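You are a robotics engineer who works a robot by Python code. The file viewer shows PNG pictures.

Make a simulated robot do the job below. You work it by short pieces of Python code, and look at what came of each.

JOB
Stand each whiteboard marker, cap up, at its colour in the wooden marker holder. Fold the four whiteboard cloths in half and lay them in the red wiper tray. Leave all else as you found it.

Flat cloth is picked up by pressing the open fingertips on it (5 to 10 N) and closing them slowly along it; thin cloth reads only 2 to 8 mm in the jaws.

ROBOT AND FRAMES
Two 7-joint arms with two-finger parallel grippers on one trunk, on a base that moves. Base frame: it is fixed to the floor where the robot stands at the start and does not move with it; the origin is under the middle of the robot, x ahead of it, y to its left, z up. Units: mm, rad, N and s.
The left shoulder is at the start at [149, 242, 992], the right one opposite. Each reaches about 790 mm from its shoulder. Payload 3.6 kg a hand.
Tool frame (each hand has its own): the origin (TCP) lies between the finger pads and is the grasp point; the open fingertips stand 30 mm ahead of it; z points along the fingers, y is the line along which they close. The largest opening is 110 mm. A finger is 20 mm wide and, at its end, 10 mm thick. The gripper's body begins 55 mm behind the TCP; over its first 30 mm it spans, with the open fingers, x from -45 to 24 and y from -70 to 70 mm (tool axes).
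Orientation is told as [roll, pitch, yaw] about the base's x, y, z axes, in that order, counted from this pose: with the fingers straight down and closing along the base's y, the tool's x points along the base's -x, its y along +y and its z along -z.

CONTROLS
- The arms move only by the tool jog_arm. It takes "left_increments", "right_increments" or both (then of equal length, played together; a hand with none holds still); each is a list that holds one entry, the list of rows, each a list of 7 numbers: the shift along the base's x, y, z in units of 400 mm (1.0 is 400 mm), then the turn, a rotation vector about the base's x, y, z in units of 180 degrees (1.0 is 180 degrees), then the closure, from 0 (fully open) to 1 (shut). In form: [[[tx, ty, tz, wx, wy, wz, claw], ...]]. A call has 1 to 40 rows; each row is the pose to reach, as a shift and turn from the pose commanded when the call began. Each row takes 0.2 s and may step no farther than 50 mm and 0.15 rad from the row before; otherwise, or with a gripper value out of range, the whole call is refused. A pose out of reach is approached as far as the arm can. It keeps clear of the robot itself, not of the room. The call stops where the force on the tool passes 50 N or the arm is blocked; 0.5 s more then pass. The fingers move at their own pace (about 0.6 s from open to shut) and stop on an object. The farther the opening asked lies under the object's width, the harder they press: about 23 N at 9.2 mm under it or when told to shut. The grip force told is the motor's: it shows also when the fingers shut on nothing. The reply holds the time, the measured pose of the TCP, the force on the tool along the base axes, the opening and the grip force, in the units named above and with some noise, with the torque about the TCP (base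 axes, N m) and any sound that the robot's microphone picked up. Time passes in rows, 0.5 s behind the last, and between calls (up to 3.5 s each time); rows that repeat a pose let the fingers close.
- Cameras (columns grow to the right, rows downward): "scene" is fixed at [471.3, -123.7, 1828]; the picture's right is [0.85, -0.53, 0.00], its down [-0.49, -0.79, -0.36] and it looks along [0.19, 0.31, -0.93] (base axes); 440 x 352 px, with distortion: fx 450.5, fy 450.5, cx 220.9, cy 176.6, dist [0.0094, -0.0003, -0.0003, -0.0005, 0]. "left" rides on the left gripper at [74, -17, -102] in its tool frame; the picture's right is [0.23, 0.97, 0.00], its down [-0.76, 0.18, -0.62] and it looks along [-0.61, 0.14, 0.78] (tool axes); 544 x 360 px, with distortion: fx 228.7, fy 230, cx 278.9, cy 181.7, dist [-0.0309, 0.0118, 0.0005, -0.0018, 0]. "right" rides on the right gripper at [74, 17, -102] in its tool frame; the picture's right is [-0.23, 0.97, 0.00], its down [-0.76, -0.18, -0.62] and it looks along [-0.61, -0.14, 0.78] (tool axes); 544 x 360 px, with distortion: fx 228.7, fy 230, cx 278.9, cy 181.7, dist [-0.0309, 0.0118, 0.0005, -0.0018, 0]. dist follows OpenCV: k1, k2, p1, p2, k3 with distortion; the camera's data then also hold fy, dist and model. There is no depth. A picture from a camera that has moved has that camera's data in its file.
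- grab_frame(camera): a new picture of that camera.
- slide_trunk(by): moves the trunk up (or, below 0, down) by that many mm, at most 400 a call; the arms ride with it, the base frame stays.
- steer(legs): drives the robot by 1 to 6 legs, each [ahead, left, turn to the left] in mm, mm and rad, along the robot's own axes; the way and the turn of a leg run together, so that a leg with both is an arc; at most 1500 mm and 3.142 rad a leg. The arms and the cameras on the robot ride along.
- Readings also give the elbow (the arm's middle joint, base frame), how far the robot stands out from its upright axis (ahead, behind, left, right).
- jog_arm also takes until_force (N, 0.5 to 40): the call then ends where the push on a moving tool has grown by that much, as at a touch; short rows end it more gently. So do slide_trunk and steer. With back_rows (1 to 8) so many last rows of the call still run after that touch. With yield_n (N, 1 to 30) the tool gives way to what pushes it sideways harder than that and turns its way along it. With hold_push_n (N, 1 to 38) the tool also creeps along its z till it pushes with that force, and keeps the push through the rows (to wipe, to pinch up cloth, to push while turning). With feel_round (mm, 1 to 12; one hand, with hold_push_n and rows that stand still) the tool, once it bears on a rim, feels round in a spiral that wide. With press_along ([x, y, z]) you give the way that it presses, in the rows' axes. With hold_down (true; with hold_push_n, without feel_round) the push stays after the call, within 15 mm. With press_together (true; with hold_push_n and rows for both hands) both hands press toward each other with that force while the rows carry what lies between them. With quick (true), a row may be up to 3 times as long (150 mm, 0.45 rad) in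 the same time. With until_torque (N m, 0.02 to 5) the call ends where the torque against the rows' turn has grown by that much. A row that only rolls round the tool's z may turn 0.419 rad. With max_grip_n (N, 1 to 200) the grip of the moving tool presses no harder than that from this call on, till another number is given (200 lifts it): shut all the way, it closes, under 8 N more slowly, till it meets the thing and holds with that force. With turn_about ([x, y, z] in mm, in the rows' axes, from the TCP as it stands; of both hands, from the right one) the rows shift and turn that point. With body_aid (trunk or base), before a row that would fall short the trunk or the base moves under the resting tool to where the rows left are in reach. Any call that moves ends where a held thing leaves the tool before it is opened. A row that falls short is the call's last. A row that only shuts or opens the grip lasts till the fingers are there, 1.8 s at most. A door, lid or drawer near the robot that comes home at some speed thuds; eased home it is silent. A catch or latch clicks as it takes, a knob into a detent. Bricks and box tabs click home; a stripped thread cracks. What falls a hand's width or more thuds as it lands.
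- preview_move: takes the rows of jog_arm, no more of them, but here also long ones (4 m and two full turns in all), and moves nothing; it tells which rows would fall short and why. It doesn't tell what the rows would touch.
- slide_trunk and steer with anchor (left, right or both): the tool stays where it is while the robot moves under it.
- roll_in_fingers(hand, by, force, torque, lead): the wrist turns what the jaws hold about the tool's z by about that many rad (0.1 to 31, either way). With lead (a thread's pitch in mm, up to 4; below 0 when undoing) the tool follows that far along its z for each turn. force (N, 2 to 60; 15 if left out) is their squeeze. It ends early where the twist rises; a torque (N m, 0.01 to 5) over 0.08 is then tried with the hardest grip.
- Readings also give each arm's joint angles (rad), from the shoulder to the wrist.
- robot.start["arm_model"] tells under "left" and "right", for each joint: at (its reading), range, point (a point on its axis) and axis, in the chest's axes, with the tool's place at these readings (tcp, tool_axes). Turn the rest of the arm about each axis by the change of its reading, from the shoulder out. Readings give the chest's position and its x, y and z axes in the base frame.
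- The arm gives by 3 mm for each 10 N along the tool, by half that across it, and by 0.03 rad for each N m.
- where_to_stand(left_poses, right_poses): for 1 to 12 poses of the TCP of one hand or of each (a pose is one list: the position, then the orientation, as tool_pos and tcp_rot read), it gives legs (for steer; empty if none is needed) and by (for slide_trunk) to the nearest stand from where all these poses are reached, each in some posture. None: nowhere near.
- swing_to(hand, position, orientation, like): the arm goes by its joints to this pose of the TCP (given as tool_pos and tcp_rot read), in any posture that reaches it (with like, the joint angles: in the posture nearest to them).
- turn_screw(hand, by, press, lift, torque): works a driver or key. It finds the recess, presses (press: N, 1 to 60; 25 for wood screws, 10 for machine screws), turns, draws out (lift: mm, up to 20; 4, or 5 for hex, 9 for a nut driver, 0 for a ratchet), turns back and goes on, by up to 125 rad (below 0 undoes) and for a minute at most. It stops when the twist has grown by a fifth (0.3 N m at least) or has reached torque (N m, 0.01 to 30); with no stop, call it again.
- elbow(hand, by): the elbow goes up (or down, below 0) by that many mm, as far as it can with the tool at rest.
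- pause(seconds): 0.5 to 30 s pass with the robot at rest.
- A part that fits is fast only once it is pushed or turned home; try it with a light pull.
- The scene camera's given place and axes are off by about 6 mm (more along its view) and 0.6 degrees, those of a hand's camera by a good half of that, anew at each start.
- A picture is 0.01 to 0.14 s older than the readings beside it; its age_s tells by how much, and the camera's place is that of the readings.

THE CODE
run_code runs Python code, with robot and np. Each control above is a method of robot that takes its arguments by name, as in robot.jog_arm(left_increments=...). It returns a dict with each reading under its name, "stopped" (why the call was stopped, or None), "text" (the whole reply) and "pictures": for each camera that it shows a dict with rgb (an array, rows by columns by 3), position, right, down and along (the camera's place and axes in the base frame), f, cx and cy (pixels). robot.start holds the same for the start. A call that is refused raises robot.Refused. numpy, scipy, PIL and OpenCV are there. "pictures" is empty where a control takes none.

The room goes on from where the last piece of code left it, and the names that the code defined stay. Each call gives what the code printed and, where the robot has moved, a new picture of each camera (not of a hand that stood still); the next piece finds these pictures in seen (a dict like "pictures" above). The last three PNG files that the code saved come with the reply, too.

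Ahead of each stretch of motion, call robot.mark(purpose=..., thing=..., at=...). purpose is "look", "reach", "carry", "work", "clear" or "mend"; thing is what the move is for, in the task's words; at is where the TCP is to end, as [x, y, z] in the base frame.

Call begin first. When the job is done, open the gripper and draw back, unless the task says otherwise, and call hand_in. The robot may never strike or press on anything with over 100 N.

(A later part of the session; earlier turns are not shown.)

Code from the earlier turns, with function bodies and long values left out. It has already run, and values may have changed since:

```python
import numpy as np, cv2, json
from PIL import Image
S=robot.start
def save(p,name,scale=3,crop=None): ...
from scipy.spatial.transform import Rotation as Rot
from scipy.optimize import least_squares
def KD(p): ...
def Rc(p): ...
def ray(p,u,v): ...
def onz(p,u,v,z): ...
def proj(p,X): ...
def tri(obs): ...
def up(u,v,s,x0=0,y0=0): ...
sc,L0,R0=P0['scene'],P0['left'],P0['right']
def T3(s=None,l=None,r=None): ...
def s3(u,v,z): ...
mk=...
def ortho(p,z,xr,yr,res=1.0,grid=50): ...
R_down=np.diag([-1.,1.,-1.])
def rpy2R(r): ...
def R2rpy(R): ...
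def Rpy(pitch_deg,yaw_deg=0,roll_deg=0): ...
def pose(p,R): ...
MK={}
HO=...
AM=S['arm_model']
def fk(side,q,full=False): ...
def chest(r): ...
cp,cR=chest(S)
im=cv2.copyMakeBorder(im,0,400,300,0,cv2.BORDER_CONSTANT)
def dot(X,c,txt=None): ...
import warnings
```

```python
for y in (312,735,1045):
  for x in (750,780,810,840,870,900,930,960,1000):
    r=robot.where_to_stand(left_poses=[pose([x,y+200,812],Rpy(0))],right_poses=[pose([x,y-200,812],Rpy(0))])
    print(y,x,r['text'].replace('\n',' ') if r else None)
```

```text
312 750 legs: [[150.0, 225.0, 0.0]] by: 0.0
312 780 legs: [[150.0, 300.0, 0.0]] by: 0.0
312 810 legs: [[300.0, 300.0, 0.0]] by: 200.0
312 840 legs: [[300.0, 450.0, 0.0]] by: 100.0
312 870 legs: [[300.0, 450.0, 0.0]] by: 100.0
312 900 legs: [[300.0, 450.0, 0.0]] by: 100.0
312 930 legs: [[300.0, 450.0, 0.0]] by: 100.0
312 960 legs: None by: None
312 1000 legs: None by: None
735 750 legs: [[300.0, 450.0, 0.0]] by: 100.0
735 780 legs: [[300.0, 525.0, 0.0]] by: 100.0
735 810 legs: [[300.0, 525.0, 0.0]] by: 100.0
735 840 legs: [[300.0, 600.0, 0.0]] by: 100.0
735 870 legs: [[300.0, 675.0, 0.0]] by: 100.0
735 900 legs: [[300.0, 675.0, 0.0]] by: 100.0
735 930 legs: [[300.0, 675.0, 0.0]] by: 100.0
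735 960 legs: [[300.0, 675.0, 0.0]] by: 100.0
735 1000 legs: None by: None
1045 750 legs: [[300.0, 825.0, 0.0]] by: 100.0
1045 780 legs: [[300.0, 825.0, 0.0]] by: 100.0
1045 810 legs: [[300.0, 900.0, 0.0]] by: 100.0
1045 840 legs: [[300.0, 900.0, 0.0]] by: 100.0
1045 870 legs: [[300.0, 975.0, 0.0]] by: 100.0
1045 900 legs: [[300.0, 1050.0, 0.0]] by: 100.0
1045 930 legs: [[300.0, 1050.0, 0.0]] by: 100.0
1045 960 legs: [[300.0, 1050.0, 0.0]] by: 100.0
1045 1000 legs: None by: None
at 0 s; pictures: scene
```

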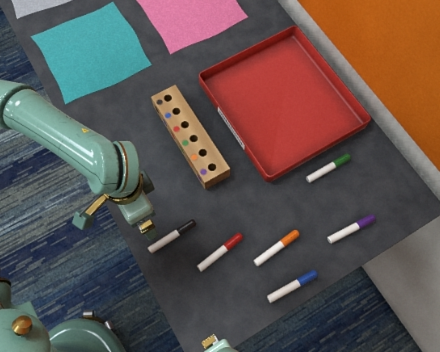

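```python
from scipy.interpolate import PchipInterpolator, CubicSpline
ST={'r':S}; LOG=[]
CLAW={'left':0.0,'right':0.0}
CMD={}
def meas(side,r=None):
    r=r or ST['r']; return np.array(r[side+'_tool_pos'],float),rpy2R(r[side+'_tcp_rot'])
def cur(side):
    return CMD[side] if side in CMD else meas(side)
def op(mm): return float(np.clip(1-mm/110.,0,1))
def rv(R): return Rot.from_matrix(R).as_rotvec()
def ex(v): return Rot.from_rotvec(v).as_matrix()
def dense(side,wps,start=None,N=600):
    p0,R0=start or cur(side)
    V=[np.r_[p0,0,0,0,CLAW[side]]]
    for w in wps:
        R=w[1] if len(w)>1 and w[1] is not None else ex(V[-1][3:6])@R0
        c=w[2] if len(w)>2 and w[2] is not None else V[-1][6]
        V.append(np.r_[np.array(w[0],float),rv(R@R0.T),c])
    return np.array(V),p0,R0
def plan(paths,step=36.,ang=0.115,nmin=2,ease=2.5):
    # paths: side -> waypoints [(pos,R,claw),...] (same count for both sides); smooth curve, eased timing
    D={s:dense(s,w) for s,w in paths.items()}
    seg=np.max([np.maximum(np.linalg.norm(np.diff(V[:,:3],axis=0),axis=1)/step,np.linalg.norm(np.diff(V[:,3:6],axis=0),axis=1)/ang) for V,_,_ in D.values()],axis=0)
    k=np.r_[0,np.cumsum(np.maximum(seg,1e-3))]
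    u=np.linspace(0,k[-1],800)
    C={s:PchipInterpolator(k,D[s][0],axis=0) for s in D}
    ds=np.max([np.maximum(np.linalg.norm(np.diff(C[s](u)[:,:3],axis=0),axis=1)/step,np.linalg.norm(np.diff(C[s](u)[:,3:6],axis=0),axis=1)/ang) for s in D],axis=0)+1e-7
    L=np.r_[0,np.cumsum(ds)]
    n=max(nmin,int(np.ceil(L[-1]+min(ease,L[-1]+.5)*0.8)))
    t=(np.arange(n)+.5); v=np.minimum(1,np.minimum(t,n-t)/ease); sN=np.cumsum(v)/v.sum()*L[-1]
    un=np.interp(sN,L,u)
    out={}
    for s in D:
        W=C[s](un); W[-1]=D[s][0][-1]; p0=D[s][1]
        out[s]=[[*(float(x) for x in (w[:3]-p0)/400),*(float(x) for x in w[3:6]/np.pi),float(np.clip(w[6],0,1))] for w in W]
    return out
def show(r,sides=('left','right')):
    print('t',r['t'],'stopped:',r['stopped'])
    for s in sides:
        print(' ',s,np.array(r[s+'_tool_pos']),np.degrees(r[s+'_tcp_rot']),'F',np.array(r[s+'_ft_force']),'open',r[s+'_opening'],'grip',r[s+'_finger_force'],'q',np.array(r[s+'_joint angles']),'elb',np.array(r[s+'_elbow']))
def take(r,tag=''):
    ST['r']=r; LOG.append((tag,r)); return r
def run(rows,tag='',verbose=False,**kw):
    starts={s:cur(s) for s in rows}
    r=robot.jog_arm(**{s+'_increments':[rows[s]] for s in rows},**kw)
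    take(r,tag)
    for s in rows:
        w=rows[s][-1]; CLAW[s]=w[6]
        tgt=(starts[s][0]+np.array(w[:3])*400,ex(np.array(w[3:6])*np.pi)@starts[s][1])
        if r['stopped'] or any(k in kw for k in('hold_push_n','yield_n','feel_round')) or np.linalg.norm(tgt[0]-meas(s)[0])>4: CMD.pop(s,None)
        else: CMD[s]=tgt
    if verbose or r['stopped']: print(r['text'])
    else: show(r,tuple(rows))
    return r
def prev(rows): 
    t=robot.preview_move(**{s+'_increments':[rows[s]] for s in rows})['text']; print('preview',{s:len(v) for s,v in rows.items()},t); return 'every row is in reach' in t
def go(side,wps,tag='',step=36.,ang=0.115,check=True,**kw):
    rows=plan({side:wps},step,ang)
    if check and not prev(rows): return None
    return run(rows,tag,**kw)
def grip(side,c,n=1,tag='',**kw): return run({side:[[0,0,0,0,0,0,c]]*n},tag,**kw)
def ik(side,p,R,q0,cp,cR,it=120):
    rg=np.array(AM[side]['range']); pc=cR.T@(np.array(p)-cp); Rc_=cR.T@R
    def f(q):
        P,Q=fk(side,q); mid=rg.mean(1);half=(rg[:,1]-rg[:,0])/2
        return np.r_[(P-pc),200*rv(Q@Rc_.T),0.5*(q-q0),3*((q-mid)/half)**6]
    s=least_squares(f,np.clip(q0,rg[:,0]+1e-3,rg[:,1]-1e-3),bounds=(rg[:,0],rg[:,1]),max_nfev=it)
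    return s.x,np.linalg.norm(s.fun[:6])
ZT=781.
def grasp_pose(A,B,a,s=68.,clear=1.5,zt=None):
    zt=ZT if zt is None else zt
    d=(B-A)[:2]/np.linalg.norm((B-A)[:2]); yaw=np.degrees(np.arctan2(d[1],d[0])); R=Rpy(a,yaw)
    g=np.r_[A[:2]+d*s,zt+9]; back=(9-clear-10*np.sin(np.radians(a)))/np.cos(np.radians(a))
    return g-R[:,2]*(30-back),R
cp1=cp+[133,-60,0]; q=np.array(S['left_joint angles'])
for n in ('black','blue','red'):
    p,R=grasp_pose(*MK[n],25)
    q,e=ik('left',p,R,q,cp1,cR); print(n,'pick',p,q,round(e,1),cR@fk('left',q,True)[2][3]+cp1)
    for f_ in (0.25,0.5,0.75,1):
        R2=Rpy(25-90*f_,0); p2=p*(1-f_)+f_*(HO[n]+[0,0,20]-R2[:,2]*26)+[0,0,150*np.sin(np.pi*f_)]
        q,e=ik('left',p2,R2,q,cp1,cR)
    print(n,'place',p2,q,round(e,1),cR@fk('left',q,True)[2][3]+cp1)
```

```text
black pick [525.99 152.95 813.92] [ 2.2   0.92 -1.89  2.2   2.63 -1.86  1.8 ] 0.0 [ 487.95  413.32 1036.56]
black place [649.6  458.85 866.99] [ 1.92  1.95 -1.71  2.13  1.08 -0.39  0.66] 0.0 [192.14 481.84 990.45]
blue pick [698.53 -93.12 813.92] [ 1.88 -0.11 -1.46  0.85  2.72 -2.42  1.86] 0.1 [588.28 118.81 976.2 ]
blue place [648.45 414.36 866.99] [ 1.87  1.93 -1.69  2.27  0.78 -0.5   1.05] 0.0 [199.28 483.88 994.41]
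red pick [601.24  62.76 813.92] [ 2.04  0.59 -1.71  1.82  2.67 -1.92  1.92] 0.1 [ 556.61  330.26 1015.08]
red place [648.03 370.48 866.99] [ 1.84  1.88 -1.68  2.39  0.62 -0.66  1.32] 0.1 [215.74 487.88 995.58]
at 0 s; pictures: none, as the robot has not moved
```

```python
robot.mark(purpose='reach',thing='black marker',at=[526,150,814])
r=take(robot.steer(legs=[[130,-60,0]]),'drive1'); CMD.clear(); print(r['text'])
A,B=MK['black']; MK['black']=(A+[1,-2,0],B+[1,-2,0])
p,R=grasp_pose(*MK['black'],25)
r=go('left',[(p+[0,0,55],R,op(44))],'hover_black')
if r: 
    save(r['pictures']['left'],'left.png',2.5); save(r['pictures']['scene'],'scene.png',3)
```

```text
t: 2.9
left_tool_pos: [602.2, 122.5, 1009.7]
left_tcp_rot: [-0.004, -0.002, 0.014]
left_ft_force: [-0.3, -0.1, 0.0]
left_wrist_torque: [0.02, -0.04, 0.0]
left_opening: 109.8
left_finger_force: 0.0
left_joint angles: [2.691, 0.749, -1.796, 1.934, 2.862, -2.04, 1.845]
left_elbow: [462.0, 373.9, 1157.0]
right_tool_pos: [593.6, -226.4, 993.7]
right_tcp_rot: [0.007, 0.003, 0.003]
right_ft_force: [0.0, 0.0, 0.0]
right_wrist_torque: [0.01, 0.0, 0.0]
right_opening: 109.8
right_finger_force: 0.1
right_joint angles: [2.532, 0.744, -1.625, 1.99, -1.745, 2.105, -2.59]
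right_elbow: [487.0, -491.1, 1129.9]
trunk travel left (down, up): [-113.0, 650.0]
robot x, y, heading: [130.0, -59.5, 0.006]
stands out: [530.0, 300.0, 500.0, 500.0]
chest position: [259.9, -60.4, 999.1]
chest axes: [[0.9321, 0.0026, -0.3621], [-0.0028, 1.0, 0.0], [0.3621, 0.001, 0.9321]]
preview {'left': 7} left hand would fall short: row 3 (row 3: joint 5 at its end (1 is at the shoulder); short by 35.0 mm and 0.105 rad; another posture of the arm reaches the last pose; with body_aid the robot looks for a place from which the rows are in reach)
at 3 s; pictures: scene, right, left
```

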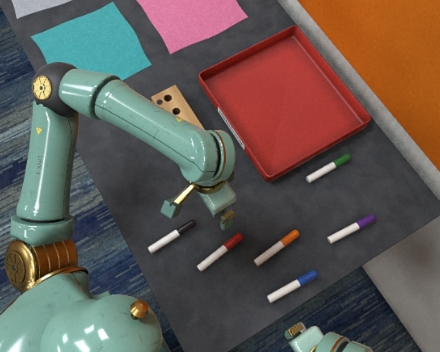

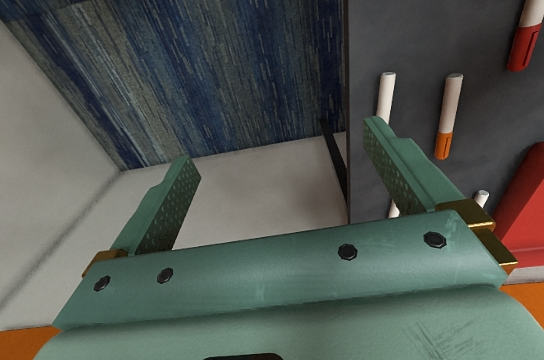

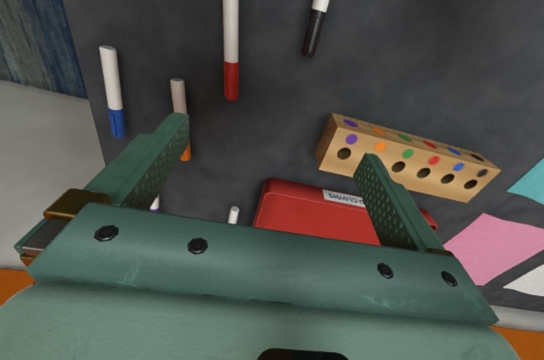

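```python
P1=ST['r']['pictures'] if ST['r']['pictures'] else None
P1=dict(seen)
p,R=grasp_pose(*MK['black'],25)
h=p+[0,0,55]
p0,R0_=cur('left')
for st,an in ((25,0.08),(18,0.06)):
    prev(plan({'left':[(h,R,op(44))]},st,an))
prev(plan({'left':[(p0*0.5+h*0.5+[15,0,0],Rpy(2),op(70)),(h,R,op(44))]}))
prev(plan({'left':[(p0*0.6+h*0.4+[30,0,0],Rpy(15),op(70)),(h,R,op(44))]}))
cp1,cR1=chest(ST['r']); q0=np.array(ST['r']['left_joint angles'])
q,e=ik('left',h,R,np.array([2.2,0.92,-1.89,2.2,2.4,-1.86,1.8]),cp1,cR1); print(q,e,cR1@fk('left',q,True)[2][3]+cp1)
for f_ in np.linspace(0,1,6): print(cR1@fk('left',q0+(q-q0)*f_)[0]+cp1)
save(P1['left'],'left.png',2.5)
```

```text
preview {'left': 9} left hand would fall short: row 3, 4 (row 3: joint 5 at its end (1 is at the shoulder); short by 25.0 mm and 0.07 rad; another posture of the arm reaches the last pose; with body_aid the robot looks for a place from which the rows are in reach)
preview {'left': 12} left hand would fall short: row 3, 4, 6 (row 3: joint 5 at its end (1 is at the shoulder); short by 17.0 mm and 0.052 rad; another posture of the arm reaches the last pose; with body_aid the robot looks for a place from which the rows are in reach)
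preview {'left': 8} every row is in reach
preview {'left': 8} left hand would fall short: row 2, 3, 4, 5, 6, 7 (row 2: joint 5 at its end (1 is at the shoulder); short by 11.0 mm and 0.07 rad; another posture of the arm reaches the last pose; with body_aid the robot looks for a place from which the rows are in reach)
[ 2.39  0.89 -1.93  2.16  2.83 -1.93  1.81] 0.10428598423126974 [ 476.39  407.66 1077.45]
[ 601.71  122.57 1009.86]
[593.03 128.98 978.15]
[581.02 135.05 947.82]
[565.86 140.76 919.26]
[547.76 146.06 892.82]
[526.97 150.94 868.86]
at 3 s; pictures: scene, left.png
```

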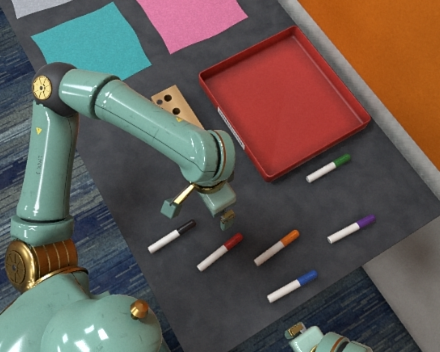

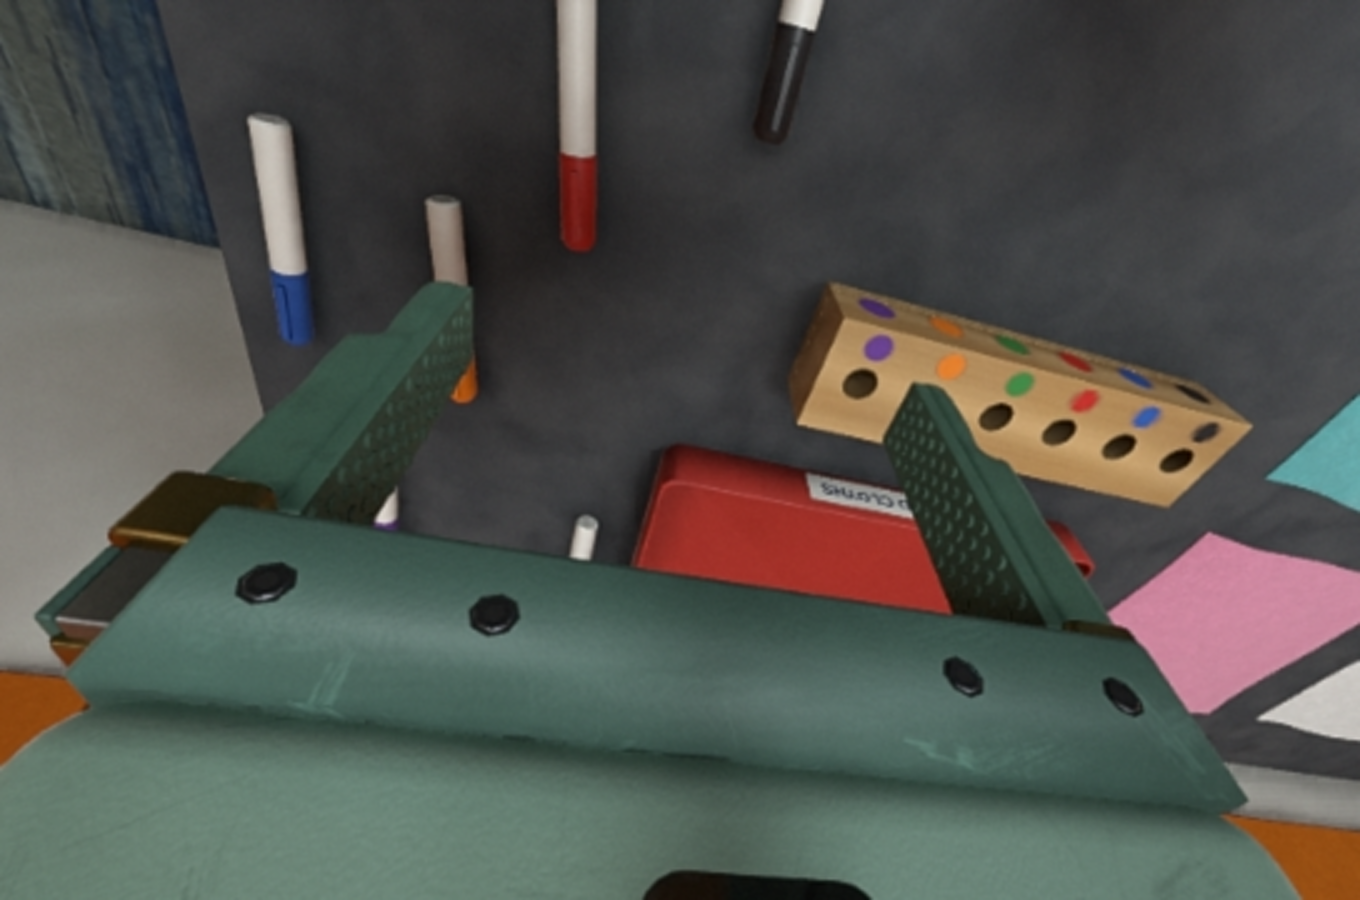

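```python
r=go('left',[(p0*0.5+h*0.5+[15,0,0],Rpy(2),op(70)),(h,R,op(44))],'hover_black')
if r: 
    save(r['pictures']['left'],'left.png',2.5); save(r['pictures']['scene'],'scene.png',3)
    print(r['pictures'].keys(), r['pictures']['left']['age_s'])
```

```text
preview {'left': 8} every row is in reach
t 4.9 stopped: None
  left [526.6 150.8 868.9] [-0.11 24.81  0.4 ] F [-0.2 -0.4 -0.2] open 44.8 grip 0.0 q [ 2.4   0.89 -1.94  2.17  2.83 -1.92  1.79] elb [ 475.1  407.2 1080.3]
Traceback (most recent call last):
  File "code11", line 4, in <module>
    save(r['pictures']['left'],'left.png',2.5); save(r['pictures']['scene'],'scene.png',3)
         ~~~~~~~~~~~~~^^^^^^^^
KeyError: 'left'
at 5 s; pictures: scene, left
```

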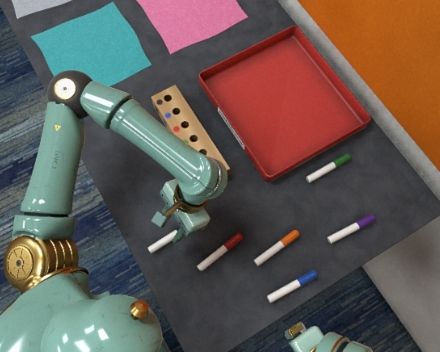

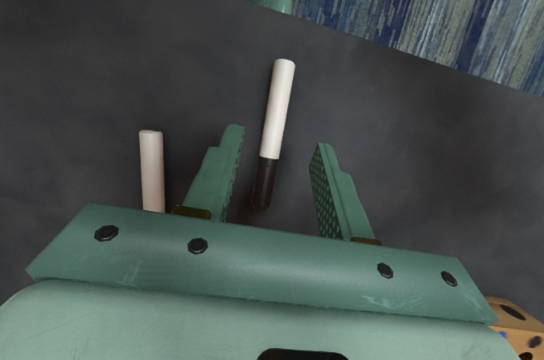

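```python
PICS={}
def cam(name,key=None):
    r=robot.grab_frame(camera=name); p=dict(r['pictures'][name])
    if name!='scene':
        rr=r if name+'_tool_pos' in r else ST['r']
        p['tp'],p['tR']=meas(name,rr)
    if key: PICS[key]=p
    return p
def overlay(p,pts=(),lines=(),name='ov.png',s=3,crop=None):
    im=np.asarray(p['rgb']).astype(np.uint8); x0=y0=0
    if crop: im=im[crop[1]:crop[3],crop[0]:crop[2]]; x0,y0=crop[:2]
    im=cv2.resize(im,None,fx=s,fy=s,interpolation=cv2.INTER_CUBIC)
    f=lambda X:((proj(p,X)-[x0,y0]+.5)*s-.5)
    for X in pts:
        u,v=f(X)[0]; cv2.drawMarker(im,(int(round(u)),int(round(v))),(0,255,255),cv2.MARKER_CROSS,9,1)
    for Ls in lines:
        cv2.polylines(im,[np.round(f(np.array(Ls))*8).astype(np.int32)],False,(255,255,0),1,cv2.LINE_AA,3)
    Image.fromarray(im).save(name)
def fingerpts(p,o):
    return [p['tp']+p['tR']@np.array([x,y*o/2,30.]) for x in(-10,10) for y in(-1,1)]
pl=cam('left','hover_black'); print(robot.grab_frame(camera='left').keys())
A,B=MK['black']; A=np.r_[A[:2],790];B=np.r_[B[:2],790]
overlay(pl,fingerpts(pl,44.8),[[A,B]],s=5,crop=(130,30,400,240))
```

```text
dict_keys(['stopped', 'text', 'taken', 'pictures'])
at 5 s; pictures: ov.png
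```

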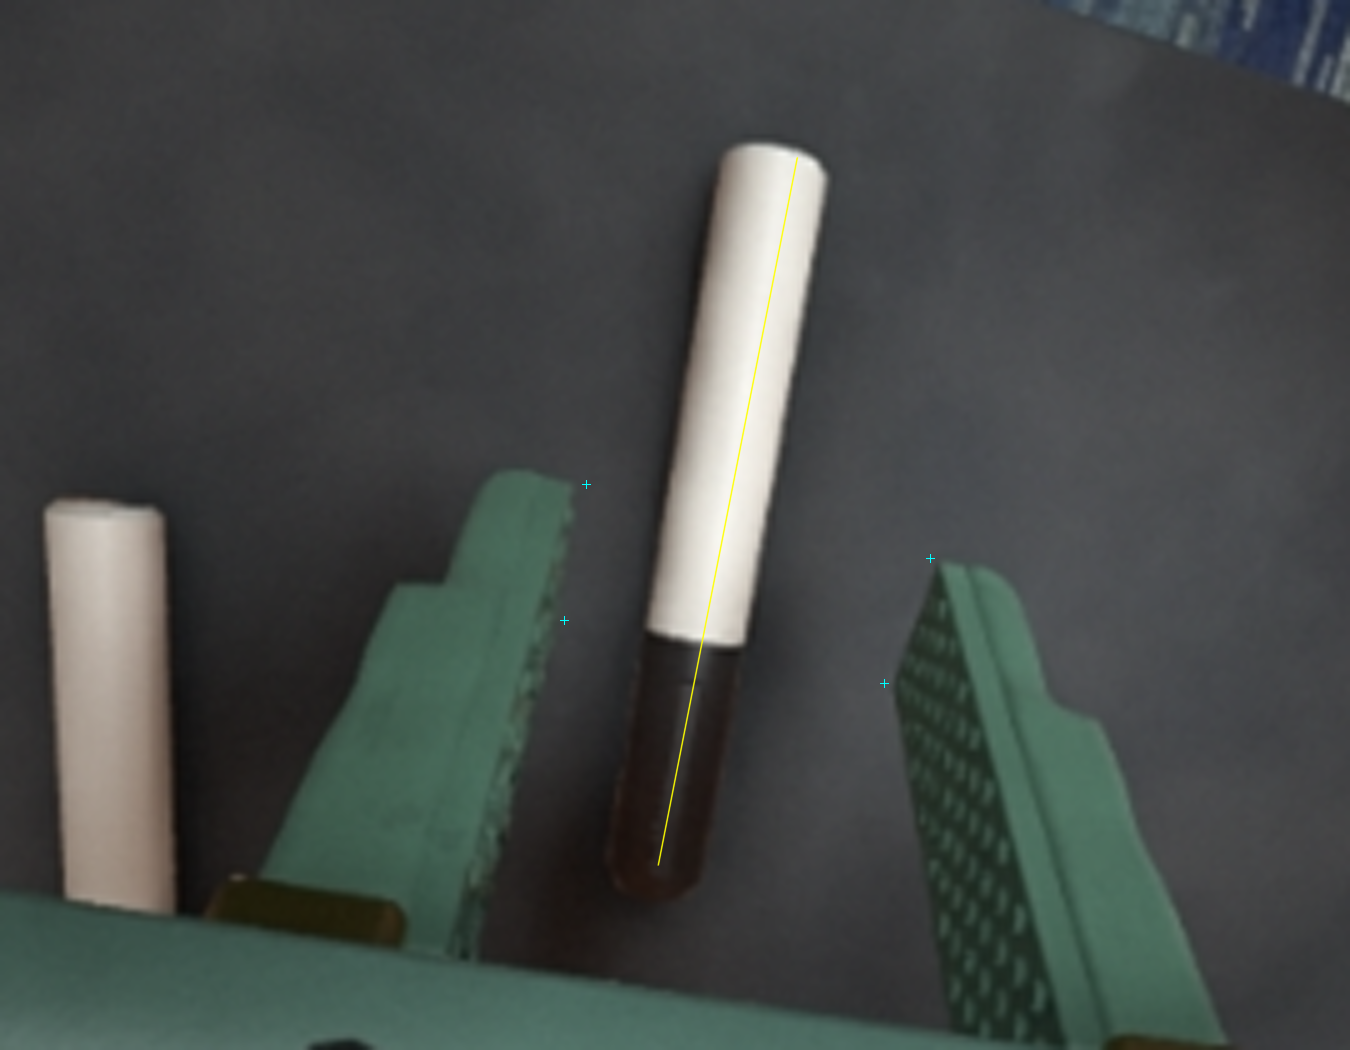

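```python
c5=lambda u,v:up(u,v,5,130,30)
A=onz(pl,*c5(773,162),790);J=onz(pl,*c5(696,636),790);B=onz(pl,*c5(654,885),790)
print(A,J,B)
print('dia',np.linalg.norm(onz(pl,*c5(720,162),790)-onz(pl,*c5(826,180),790)),np.linalg.norm(onz(pl,*c5(647,628),790)-onz(pl,*c5(746,644),790)))
print(tri([(pl,*c5(773,162)),(L0,*up(641,118,2.5))]), tri([(pl,*c5(696,640)),(L0,*up(623,273,2.5)),(P1['left'],*up(796,27,2.5))]))
MK['black']=(A,B)
p,R=grasp_pose(A,B,25)
r=go('left',[(p+[0,0,8],R,op(36))],'down_black')
rows={'left':[[0,0,-z/400,0,0,0,op(36)] for z in (3,6,8,10,12,14,16)]}
r=run(rows,'touch_black',until_force=2.5,verbose=True)
pp,RR=meas('left'); print('low corner z',(pp+RR@[-10,0,30])[2])
```

```text
[449.53 146.3  790.  ] [527.94 149.79 790.  ] [575.02 151.6  790.  ]
dia 17.620266541475278 17.829266304026294
(array([449.93, 146.39, 791.34]), array([0.17, 0.17])) (array([526.71, 149.36, 797.04]), array([0.99, 1.28, 1.75]))
preview {'left': 3} every row is in reach
t 6.3 stopped: None
  left [527.7 149.6 821.8] [-0.11 24.87  2.29] F [-0.1 -0.1  0.1] open 35.0 grip 0.1 q [ 2.28  0.9  -1.96  2.17  2.66 -1.81  1.77] elb [ 483.9  408.9 1053.2]
t: 8.0
left_tool_pos: [528.2, 149.3, 812.2]
left_tcp_rot: [-0.002, 0.433, 0.04]
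left_ft_force: [0.0, 0.0, 1.3]
left_wrist_torque: [0.06, -0.04, -0.01]
left_opening: 35.0
left_finger_force: 0.3
left_joint angles: [2.248, 0.894, -1.958, 2.173, 2.623, -1.794, 1.766]
left_elbow: [486.1, 407.9, 1047.0]
right_tool_pos: [593.3, -226.4, 994.0]
right_tcp_rot: [0.007, 0.003, 0.003]
right_ft_force: [-0.1, -0.1, 0.1]
right_wrist_torque: [0.01, -0.01, 0.0]
right_opening: 109.8
right_finger_force: 0.0
right_joint angles: [2.532, 0.744, -1.625, 1.988, -1.745, 2.105, -2.59]
right_elbow: [487.0, -491.1, 1129.9]
left joints allow a turn about the tool's z of: [5.236, -1.745]
trunk travel left (down, up): [-113.0, 650.0]
robot x, y, heading: [130.0, -59.5, 0.006]
stands out: [530.0, 300.0, 540.0, 500.0]
chest position: [259.6, -60.4, 999.2]
chest axes: [[0.9322, 0.0026, -0.3618], [-0.0027, 1.0, 0.0], [0.3618, 0.001, 0.9322]]
stopped in row 6 (left hand): the force on the tool changed by as much as was asked; the commanded pose now lies on the row's line, as far along as the tool got
low corner z 780.7727648019167
at 8 s; pictures: scene, left
```

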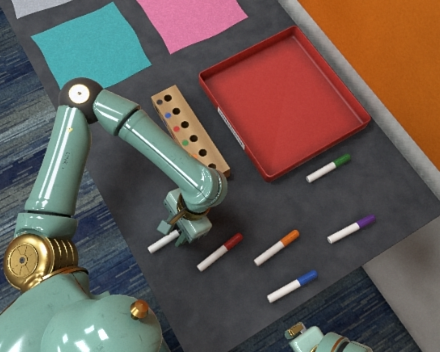

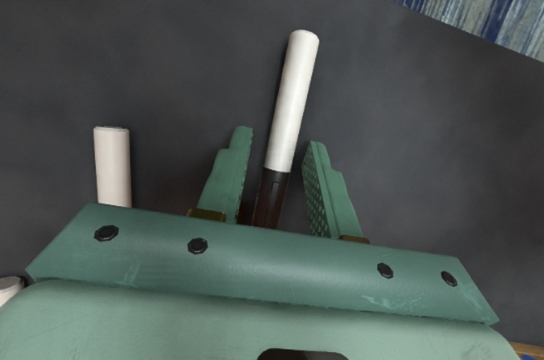

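```python
r=run({'left':[[0,0,1.6/400,0,0,0,op(30)],[0,0,1.6/400,0,0,0,1.0]]},'close_black')
pl=cam('left','grip_black')
HELD={}
def set_held(side,A,B,zt=ZT):
    p,R=meas(side); d=np.r_[(B-A)[:2],0]; d/=np.linalg.norm(d)
    t=R.T@(np.r_[A[:2],zt+9]-p); t[1]=0; ax=R.T@d; ax[1]=0; ax/=np.linalg.norm(ax)
    HELD[side]=(t,ax); print('tail in tool',t,'axis',ax,'tilt',np.degrees(np.arctan2(-ax[2],-ax[0])))
set_held('left',*MK['black'])
def place_pose(side,tail,yaw=0):
    t,ax=HELD[side]; a=np.degrees(np.arctan2(-ax[2],-ax[0])); R=Rpy(a-90,yaw)
    return np.array(tail,float)-R@t,R
def rows_poses(side,rows):
    p0,R0=cur(side); return [(p0+np.array(w[:3])*400,ex(np.array(w[3:6])*np.pi)@R0) for w in rows[side]]
def trace(side,rows):
    t,ax=HELD[side]
    for p,R in rows_poses(side,rows): print('  tcp',p,'tail',p+R@t,'top',p+R@(t+ax*128),'cam',p+R@[74,-17 if side=='left' else 17,-102])
t,ax=HELD['left']; pp,RR=meas('left')
overlay(pl,fingerpts(pl,r['left_opening']),[[pp+RR@t,pp+RR@(t+ax*128)]],s=5,crop=(160,10,400,240))
p2,R2=place_pose('left',HO['black']+[0,-2,16],0)
rows=plan({'left':[(pp+[5,8,50],Rpy(20,2)),((pp+p2)/2*[1,1,0]+[-5,0,940],Rpy(-25,1)),(p2,R2)]})
prev(rows); trace('left',rows)
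```

```text
t 8.6 stopped: None
  left [527.9 150.  813.6] [-0.11 24.87  2.29] F [-0.1 -0.1  0. ] open 16.3 grip 23.1 q [ 2.25  0.9  -1.96  2.17  2.63 -1.8   1.77] elb [ 485.1  408.9 1048.2]
tail in tool [61.26  0.   54.4 ] axis [-0.91  0.   -0.42] tilt 24.86655688205576
preview {'left': 17} every row is in reach
  tcp [528.67 149.99 820.82] tail [450.52 146.82 796.45] top [578.41 151.94 797.71] cam [503.9  132.17 944.26]
  tcp [530.22 152.7  841.8 ] tail [452.78 149.76 815.23] top [580.6  154.58 820.11] cam [501.93 134.72 964.46]
  tcp [535.25 163.23 873.19] tail [460.41 160.74 839.96] top [587.33 164.97 855.97] cam [496.32 144.88 992.84]
  tcp [541.92 181.02 893.5 ] tail [471.28 178.93 852.05] top [595.61 182.65 882.27] cam [ 489.7   162.34 1007.93]
  tcp [548.75 201.16 908.55] tail [483.23 199.4  859.4 ] top [603.37 202.67 903.44] cam [ 483.93  182.24 1016.3 ]
  tcp [555.79 222.52 920.23] tail [496.21 221.06 864.  ] top [610.64 223.91 921.3 ] cam [ 479.2   203.45 1019.93]
  tcp [563.07 244.6  929.2 ] tail [510.21 243.42 866.61] top [617.45 245.87 936.45] cam [ 475.7   225.47 1019.58]
  tcp [570.66 267.12 935.62] tail [525.19 266.2  867.48] top [623.88 268.25 948.96] cam [ 473.63  248.   1015.55]
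  tcp [578.68 289.86 939.33] tail [541.17 289.17 866.49] top [630.06 290.83 958.58] cam [ 473.21  270.83 1007.77]
  tcp [587.29 312.64 940.  ] tail [558.23 312.15 863.4 ] top [636.18 313.45 964.92] cam [474.74 293.81 996.09]
  tcp [596.62 335.99 939.89] tail [576.37 335.67 860.5 ] top [642.39 336.63 970.16] cam [478.42 317.4  982.92]
  tcp [606.61 360.01 939.44] tail [595.43 359.84 858.28] top [648.68 360.49 974.68] cam [484.27 341.69 968.85]
  tcp [617.2  384.68 938.42] tail [615.24 384.61 856.52] top [655.03 385.01 978.17] cam [492.27 366.67 953.84]
  tcp [628.33 409.95 936.59] tail [635.61 409.95 854.98] top [661.45 410.14 980.35] cam [502.42 392.28 937.8 ]
  tcp [639.95 435.79 933.69] tail [656.38 435.82 853.43] top [667.93 435.87 980.91] cam [514.65 418.49 920.7 ]
  tcp [647.13 451.56 931.35] tail [668.96 451.57 852.38] top [671.85 451.58 980.35] cam [522.97 434.48 909.9 ]
  tcp [649.56 456.85 930.46] tail [673.16 456.85 852.  ] top [673.16 456.85 980.  ] cam [525.9  439.85 906.21]
at 9 s; pictures: scene, left, ov.png
```

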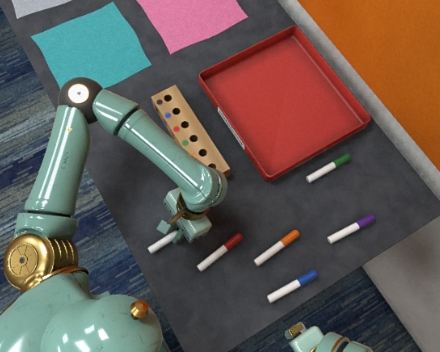

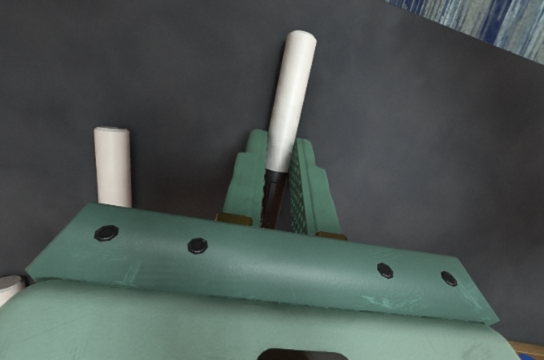

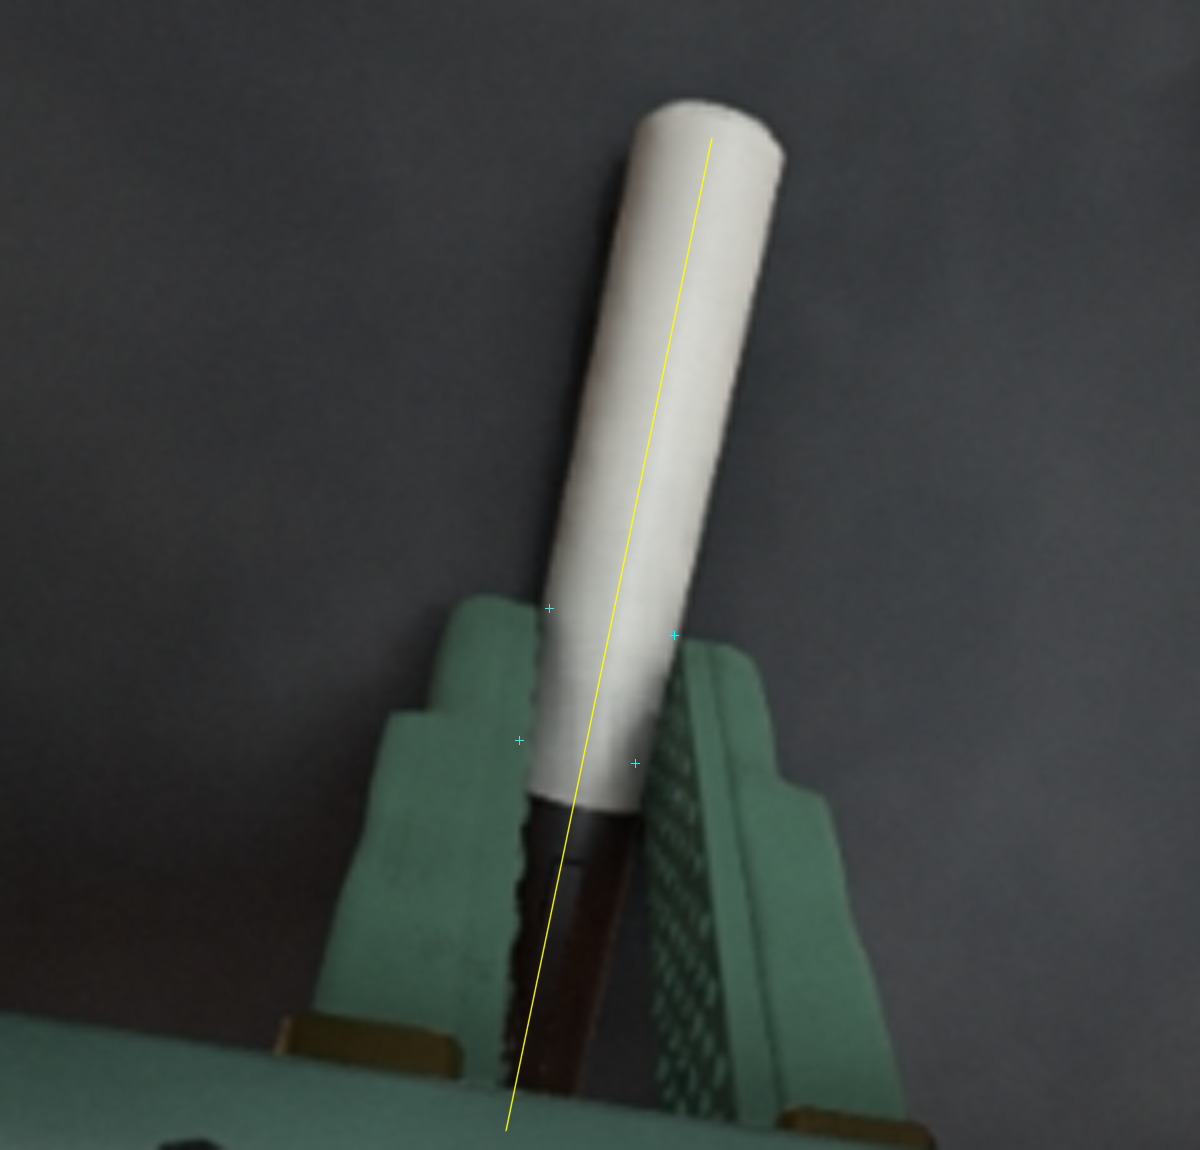

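```python
robot.mark(purpose='carry',thing='black marker',at=[650,457,868])
r=run(rows,'carry_black')
def circ(c,rad,n=40): 
    th=np.linspace(0,2*np.pi,n); return np.array(c)+np.c_[rad*np.cos(th),rad*np.sin(th),0*th]
def view_place(side,key):
    pl=cam(side,key); t,ax=HELD[side]; pp,RR=meas(side)
    overlay(pl,[],[circ(h,10.5) for h in HO.values()]+[circ(pp+RR@t,8.8),[pp+RR@t,pp+RR@(t+ax*60)]],s=3)
    return pl
pl=view_place('left','over_black')
```

```text
t 12.9 stopped: None
  left [649.2 457.1 930.6] [  0.11 -64.97  -0.11] F [-0.2  0.1  0.1] open 16.3 grip 22.2 q [ 2.6   1.99 -1.96  2.14  1.49 -0.92  0.48] elb [201.7 476.8 921.1]
at 13 s; pictures: scene, left, ov.png
```

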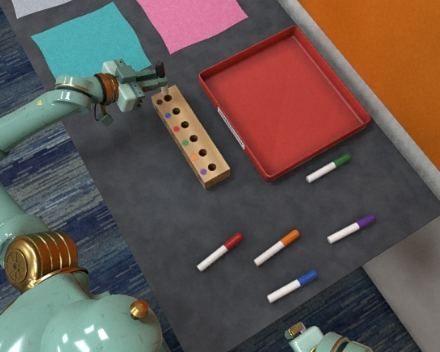

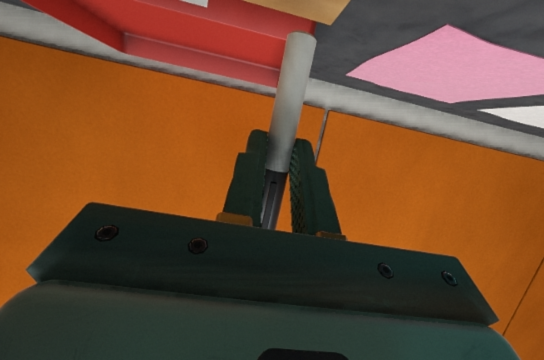

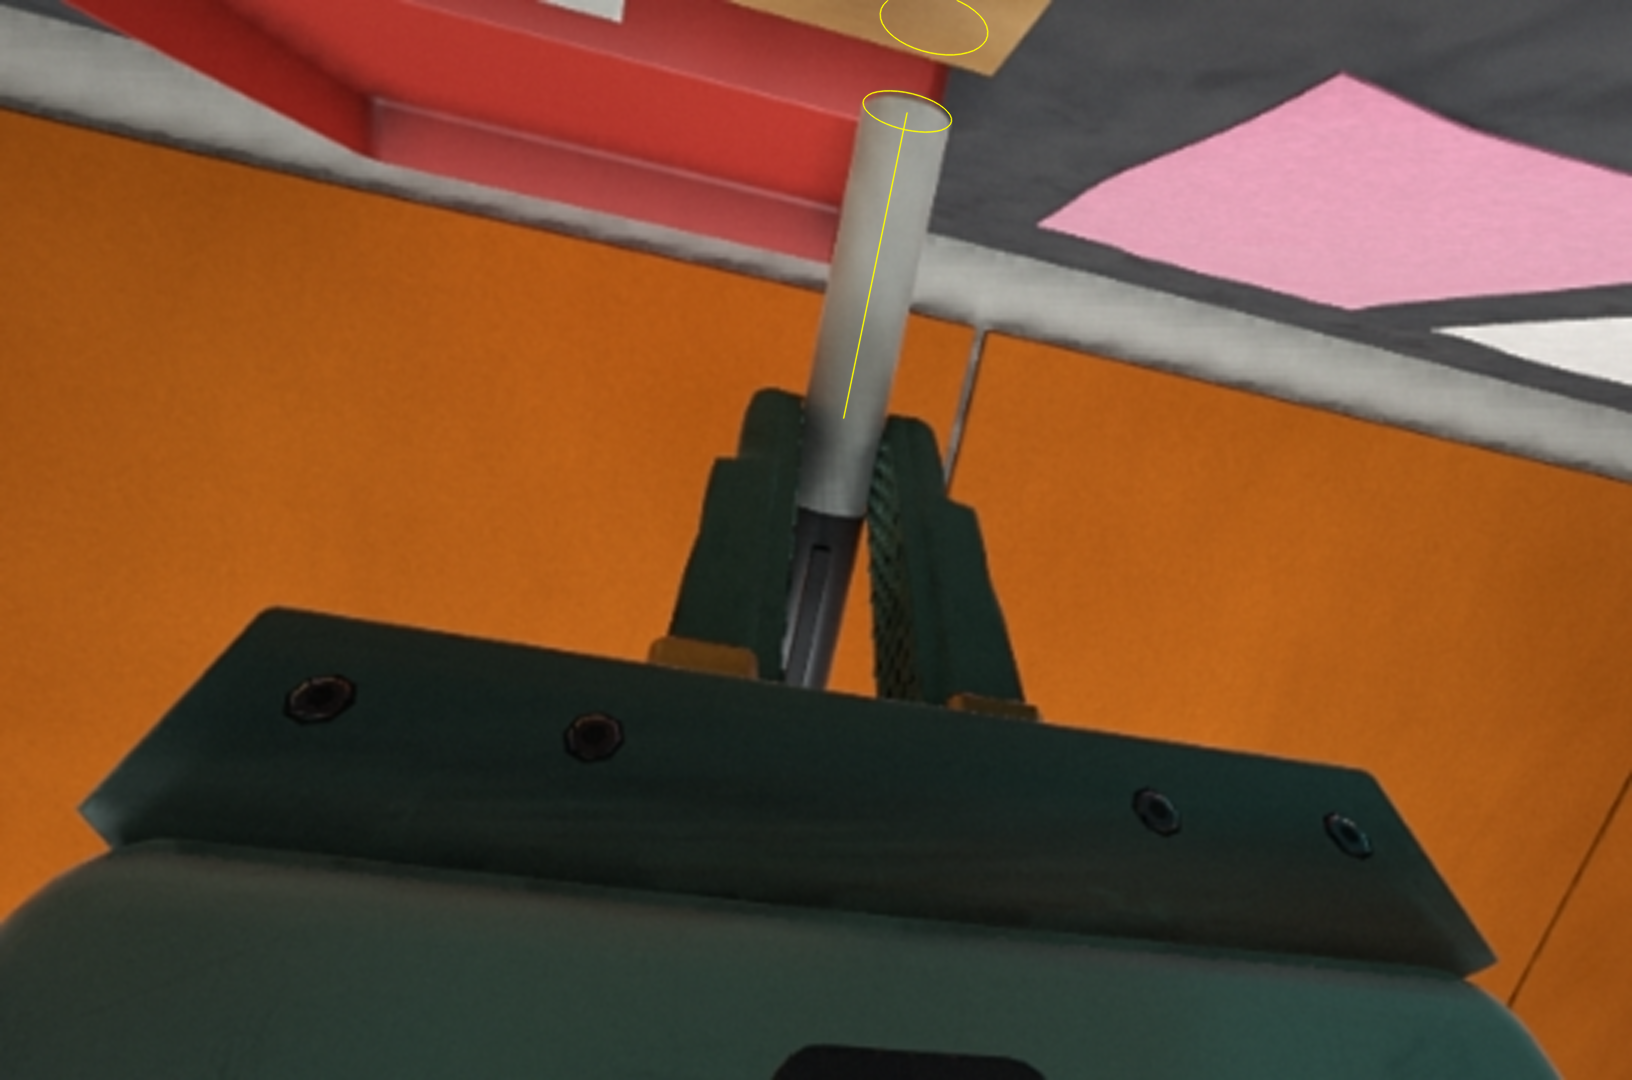

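```python
L1=P1['left']
u3=lambda u,v:up(u,v,3); u25=lambda u,v:up(u,v,2.5)
print('corner on 836',onz(pl,*u3(991,76),836), onz(sc,*u3(527,254),836), onz(L1,*u25(1170,506),836))
print('tri pl+L1',tri([(pl,*u3(991,76)),(L1,*u25(1170,506))]))
print('tri pl+sc',tri([(pl,*u3(991,76)),(sc,*u3(527,254))]))
print('tri L1+sc',tri([(L1,*u25(1170,506)),(sc,*u3(527,254))]))
print('pink near',onz(pl,*u3(1343,72),782),onz(sc,*u3(512,161),782),onz(L1,*u25(1209,532),782))
print(tri([(pl,*u3(1343,72)),(L1,*u25(1209,532))]))
print('pink far',onz(pl,*u3(1038,224),782),onz(sc,*u3(744,50),782),tri([(pl,*u3(1038,224)),(sc,*u3(744,50))]))
for n,a,b in [('purple',(705,523),(859,384)),('green',(825,545),(995,416)),('red',(881,555),(1058,432))]:
    print(n,tri([(L0,*u25(*a)),(L1,*u25(*b))]))
ps=cam('scene','over_black_s')
t,ax=HELD['left']; pp,RR=meas('left')
overlay(ps,[pp+RR@t,pp+RR@(t+ax*128),pp+RR@(t+ax*79)],[circ(h,10.5) for h in HO.values()],s=10,crop=(110,50,240,160),name='ov2.png')
```

```text
corner on 836 [685.75 474.81 836.  ] [709.45 481.51 836.  ] [706.05 475.08 836.  ]
tri pl+L1 (array([708.81, 480.96, 828.39]), array([2.71, 2.71]))
tri pl+sc (array([711.07, 483.14, 826.73]), array([3.44, 3.44]))
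tri L1+sc (array([711.58, 486.75, 827.35]), array([0.06, 0.06]))
pink near [742.82 593.78 782.  ] [760.52 609.1  782.  ] [758.02 602.52 782.  ]
(array([760.77, 607.79, 774.7 ]), array([3.22, 3.22]))
pink far [971.61 586.51 782.  ] [1013.39  602.9   782.  ] (array([1018.59,  605.61,  770.89]), array([4.16, 4.16]))
purple (array([672.3 , 234.25, 832.26]), array([0.64, 0.64]))
green (array([672.84, 322.63, 832.28]), array([0.83, 0.83]))
red (array([673.72, 366.92, 831.91]), array([0.47, 0.47]))
at 13 s; pictures: ov2.png
```

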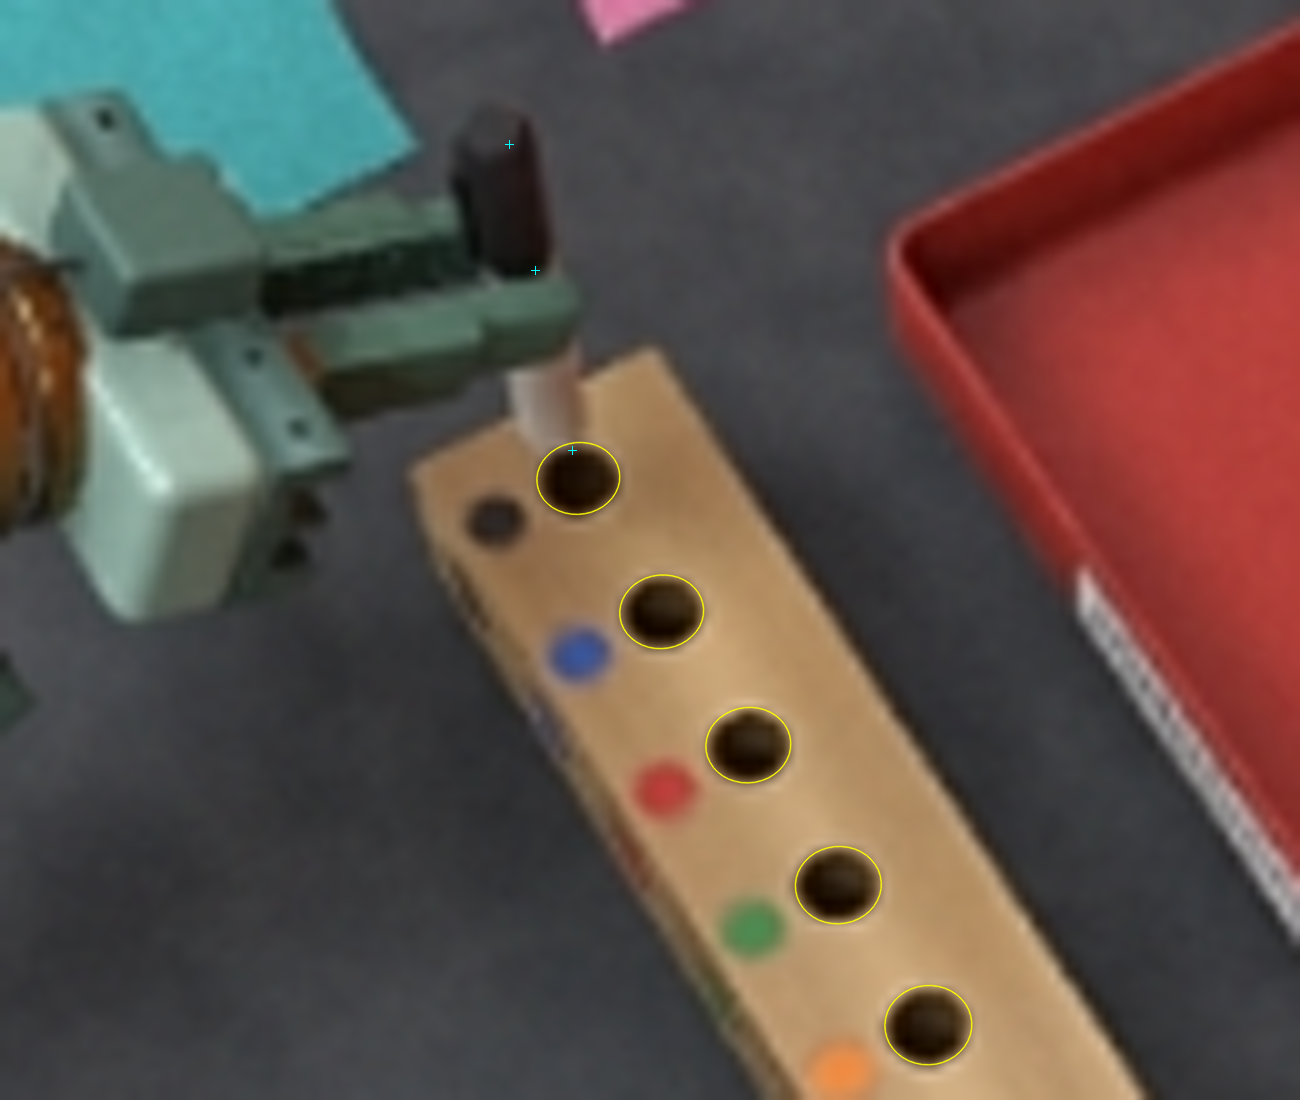

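```python
pp,RR=cur('left')
r=go('left',[(pp+[0,0,-15],RR)],'over_black2')
pl2=cam('left','over_black2'); ps2=cam('scene','over_black2_s')
t,ax=HELD['left']; pp,RR=meas('left')
overlay(pl2,[],[circ(pp+RR@t,8.8)],s=6,crop=(150,0,390,120))
overlay(ps2,[pp+RR@t,pp+RR@(t+ax*128)],[],s=10,crop=(130,50,210,130),name='ov2.png')
```

```text
preview {'left': 2} every row is in reach
t 13.7 stopped: None
  left [648.9 456.5 916.5] [  0.11 -64.97  -0.17] F [-0.4  0.2 -0.3] open 16.3 grip 22.8 q [ 2.59  2.   -1.99  2.14  1.45 -0.87  0.47] elb [198.1 475.9 918. ]
at 14 s; pictures: scene, left, ov.png, ov2.png
```

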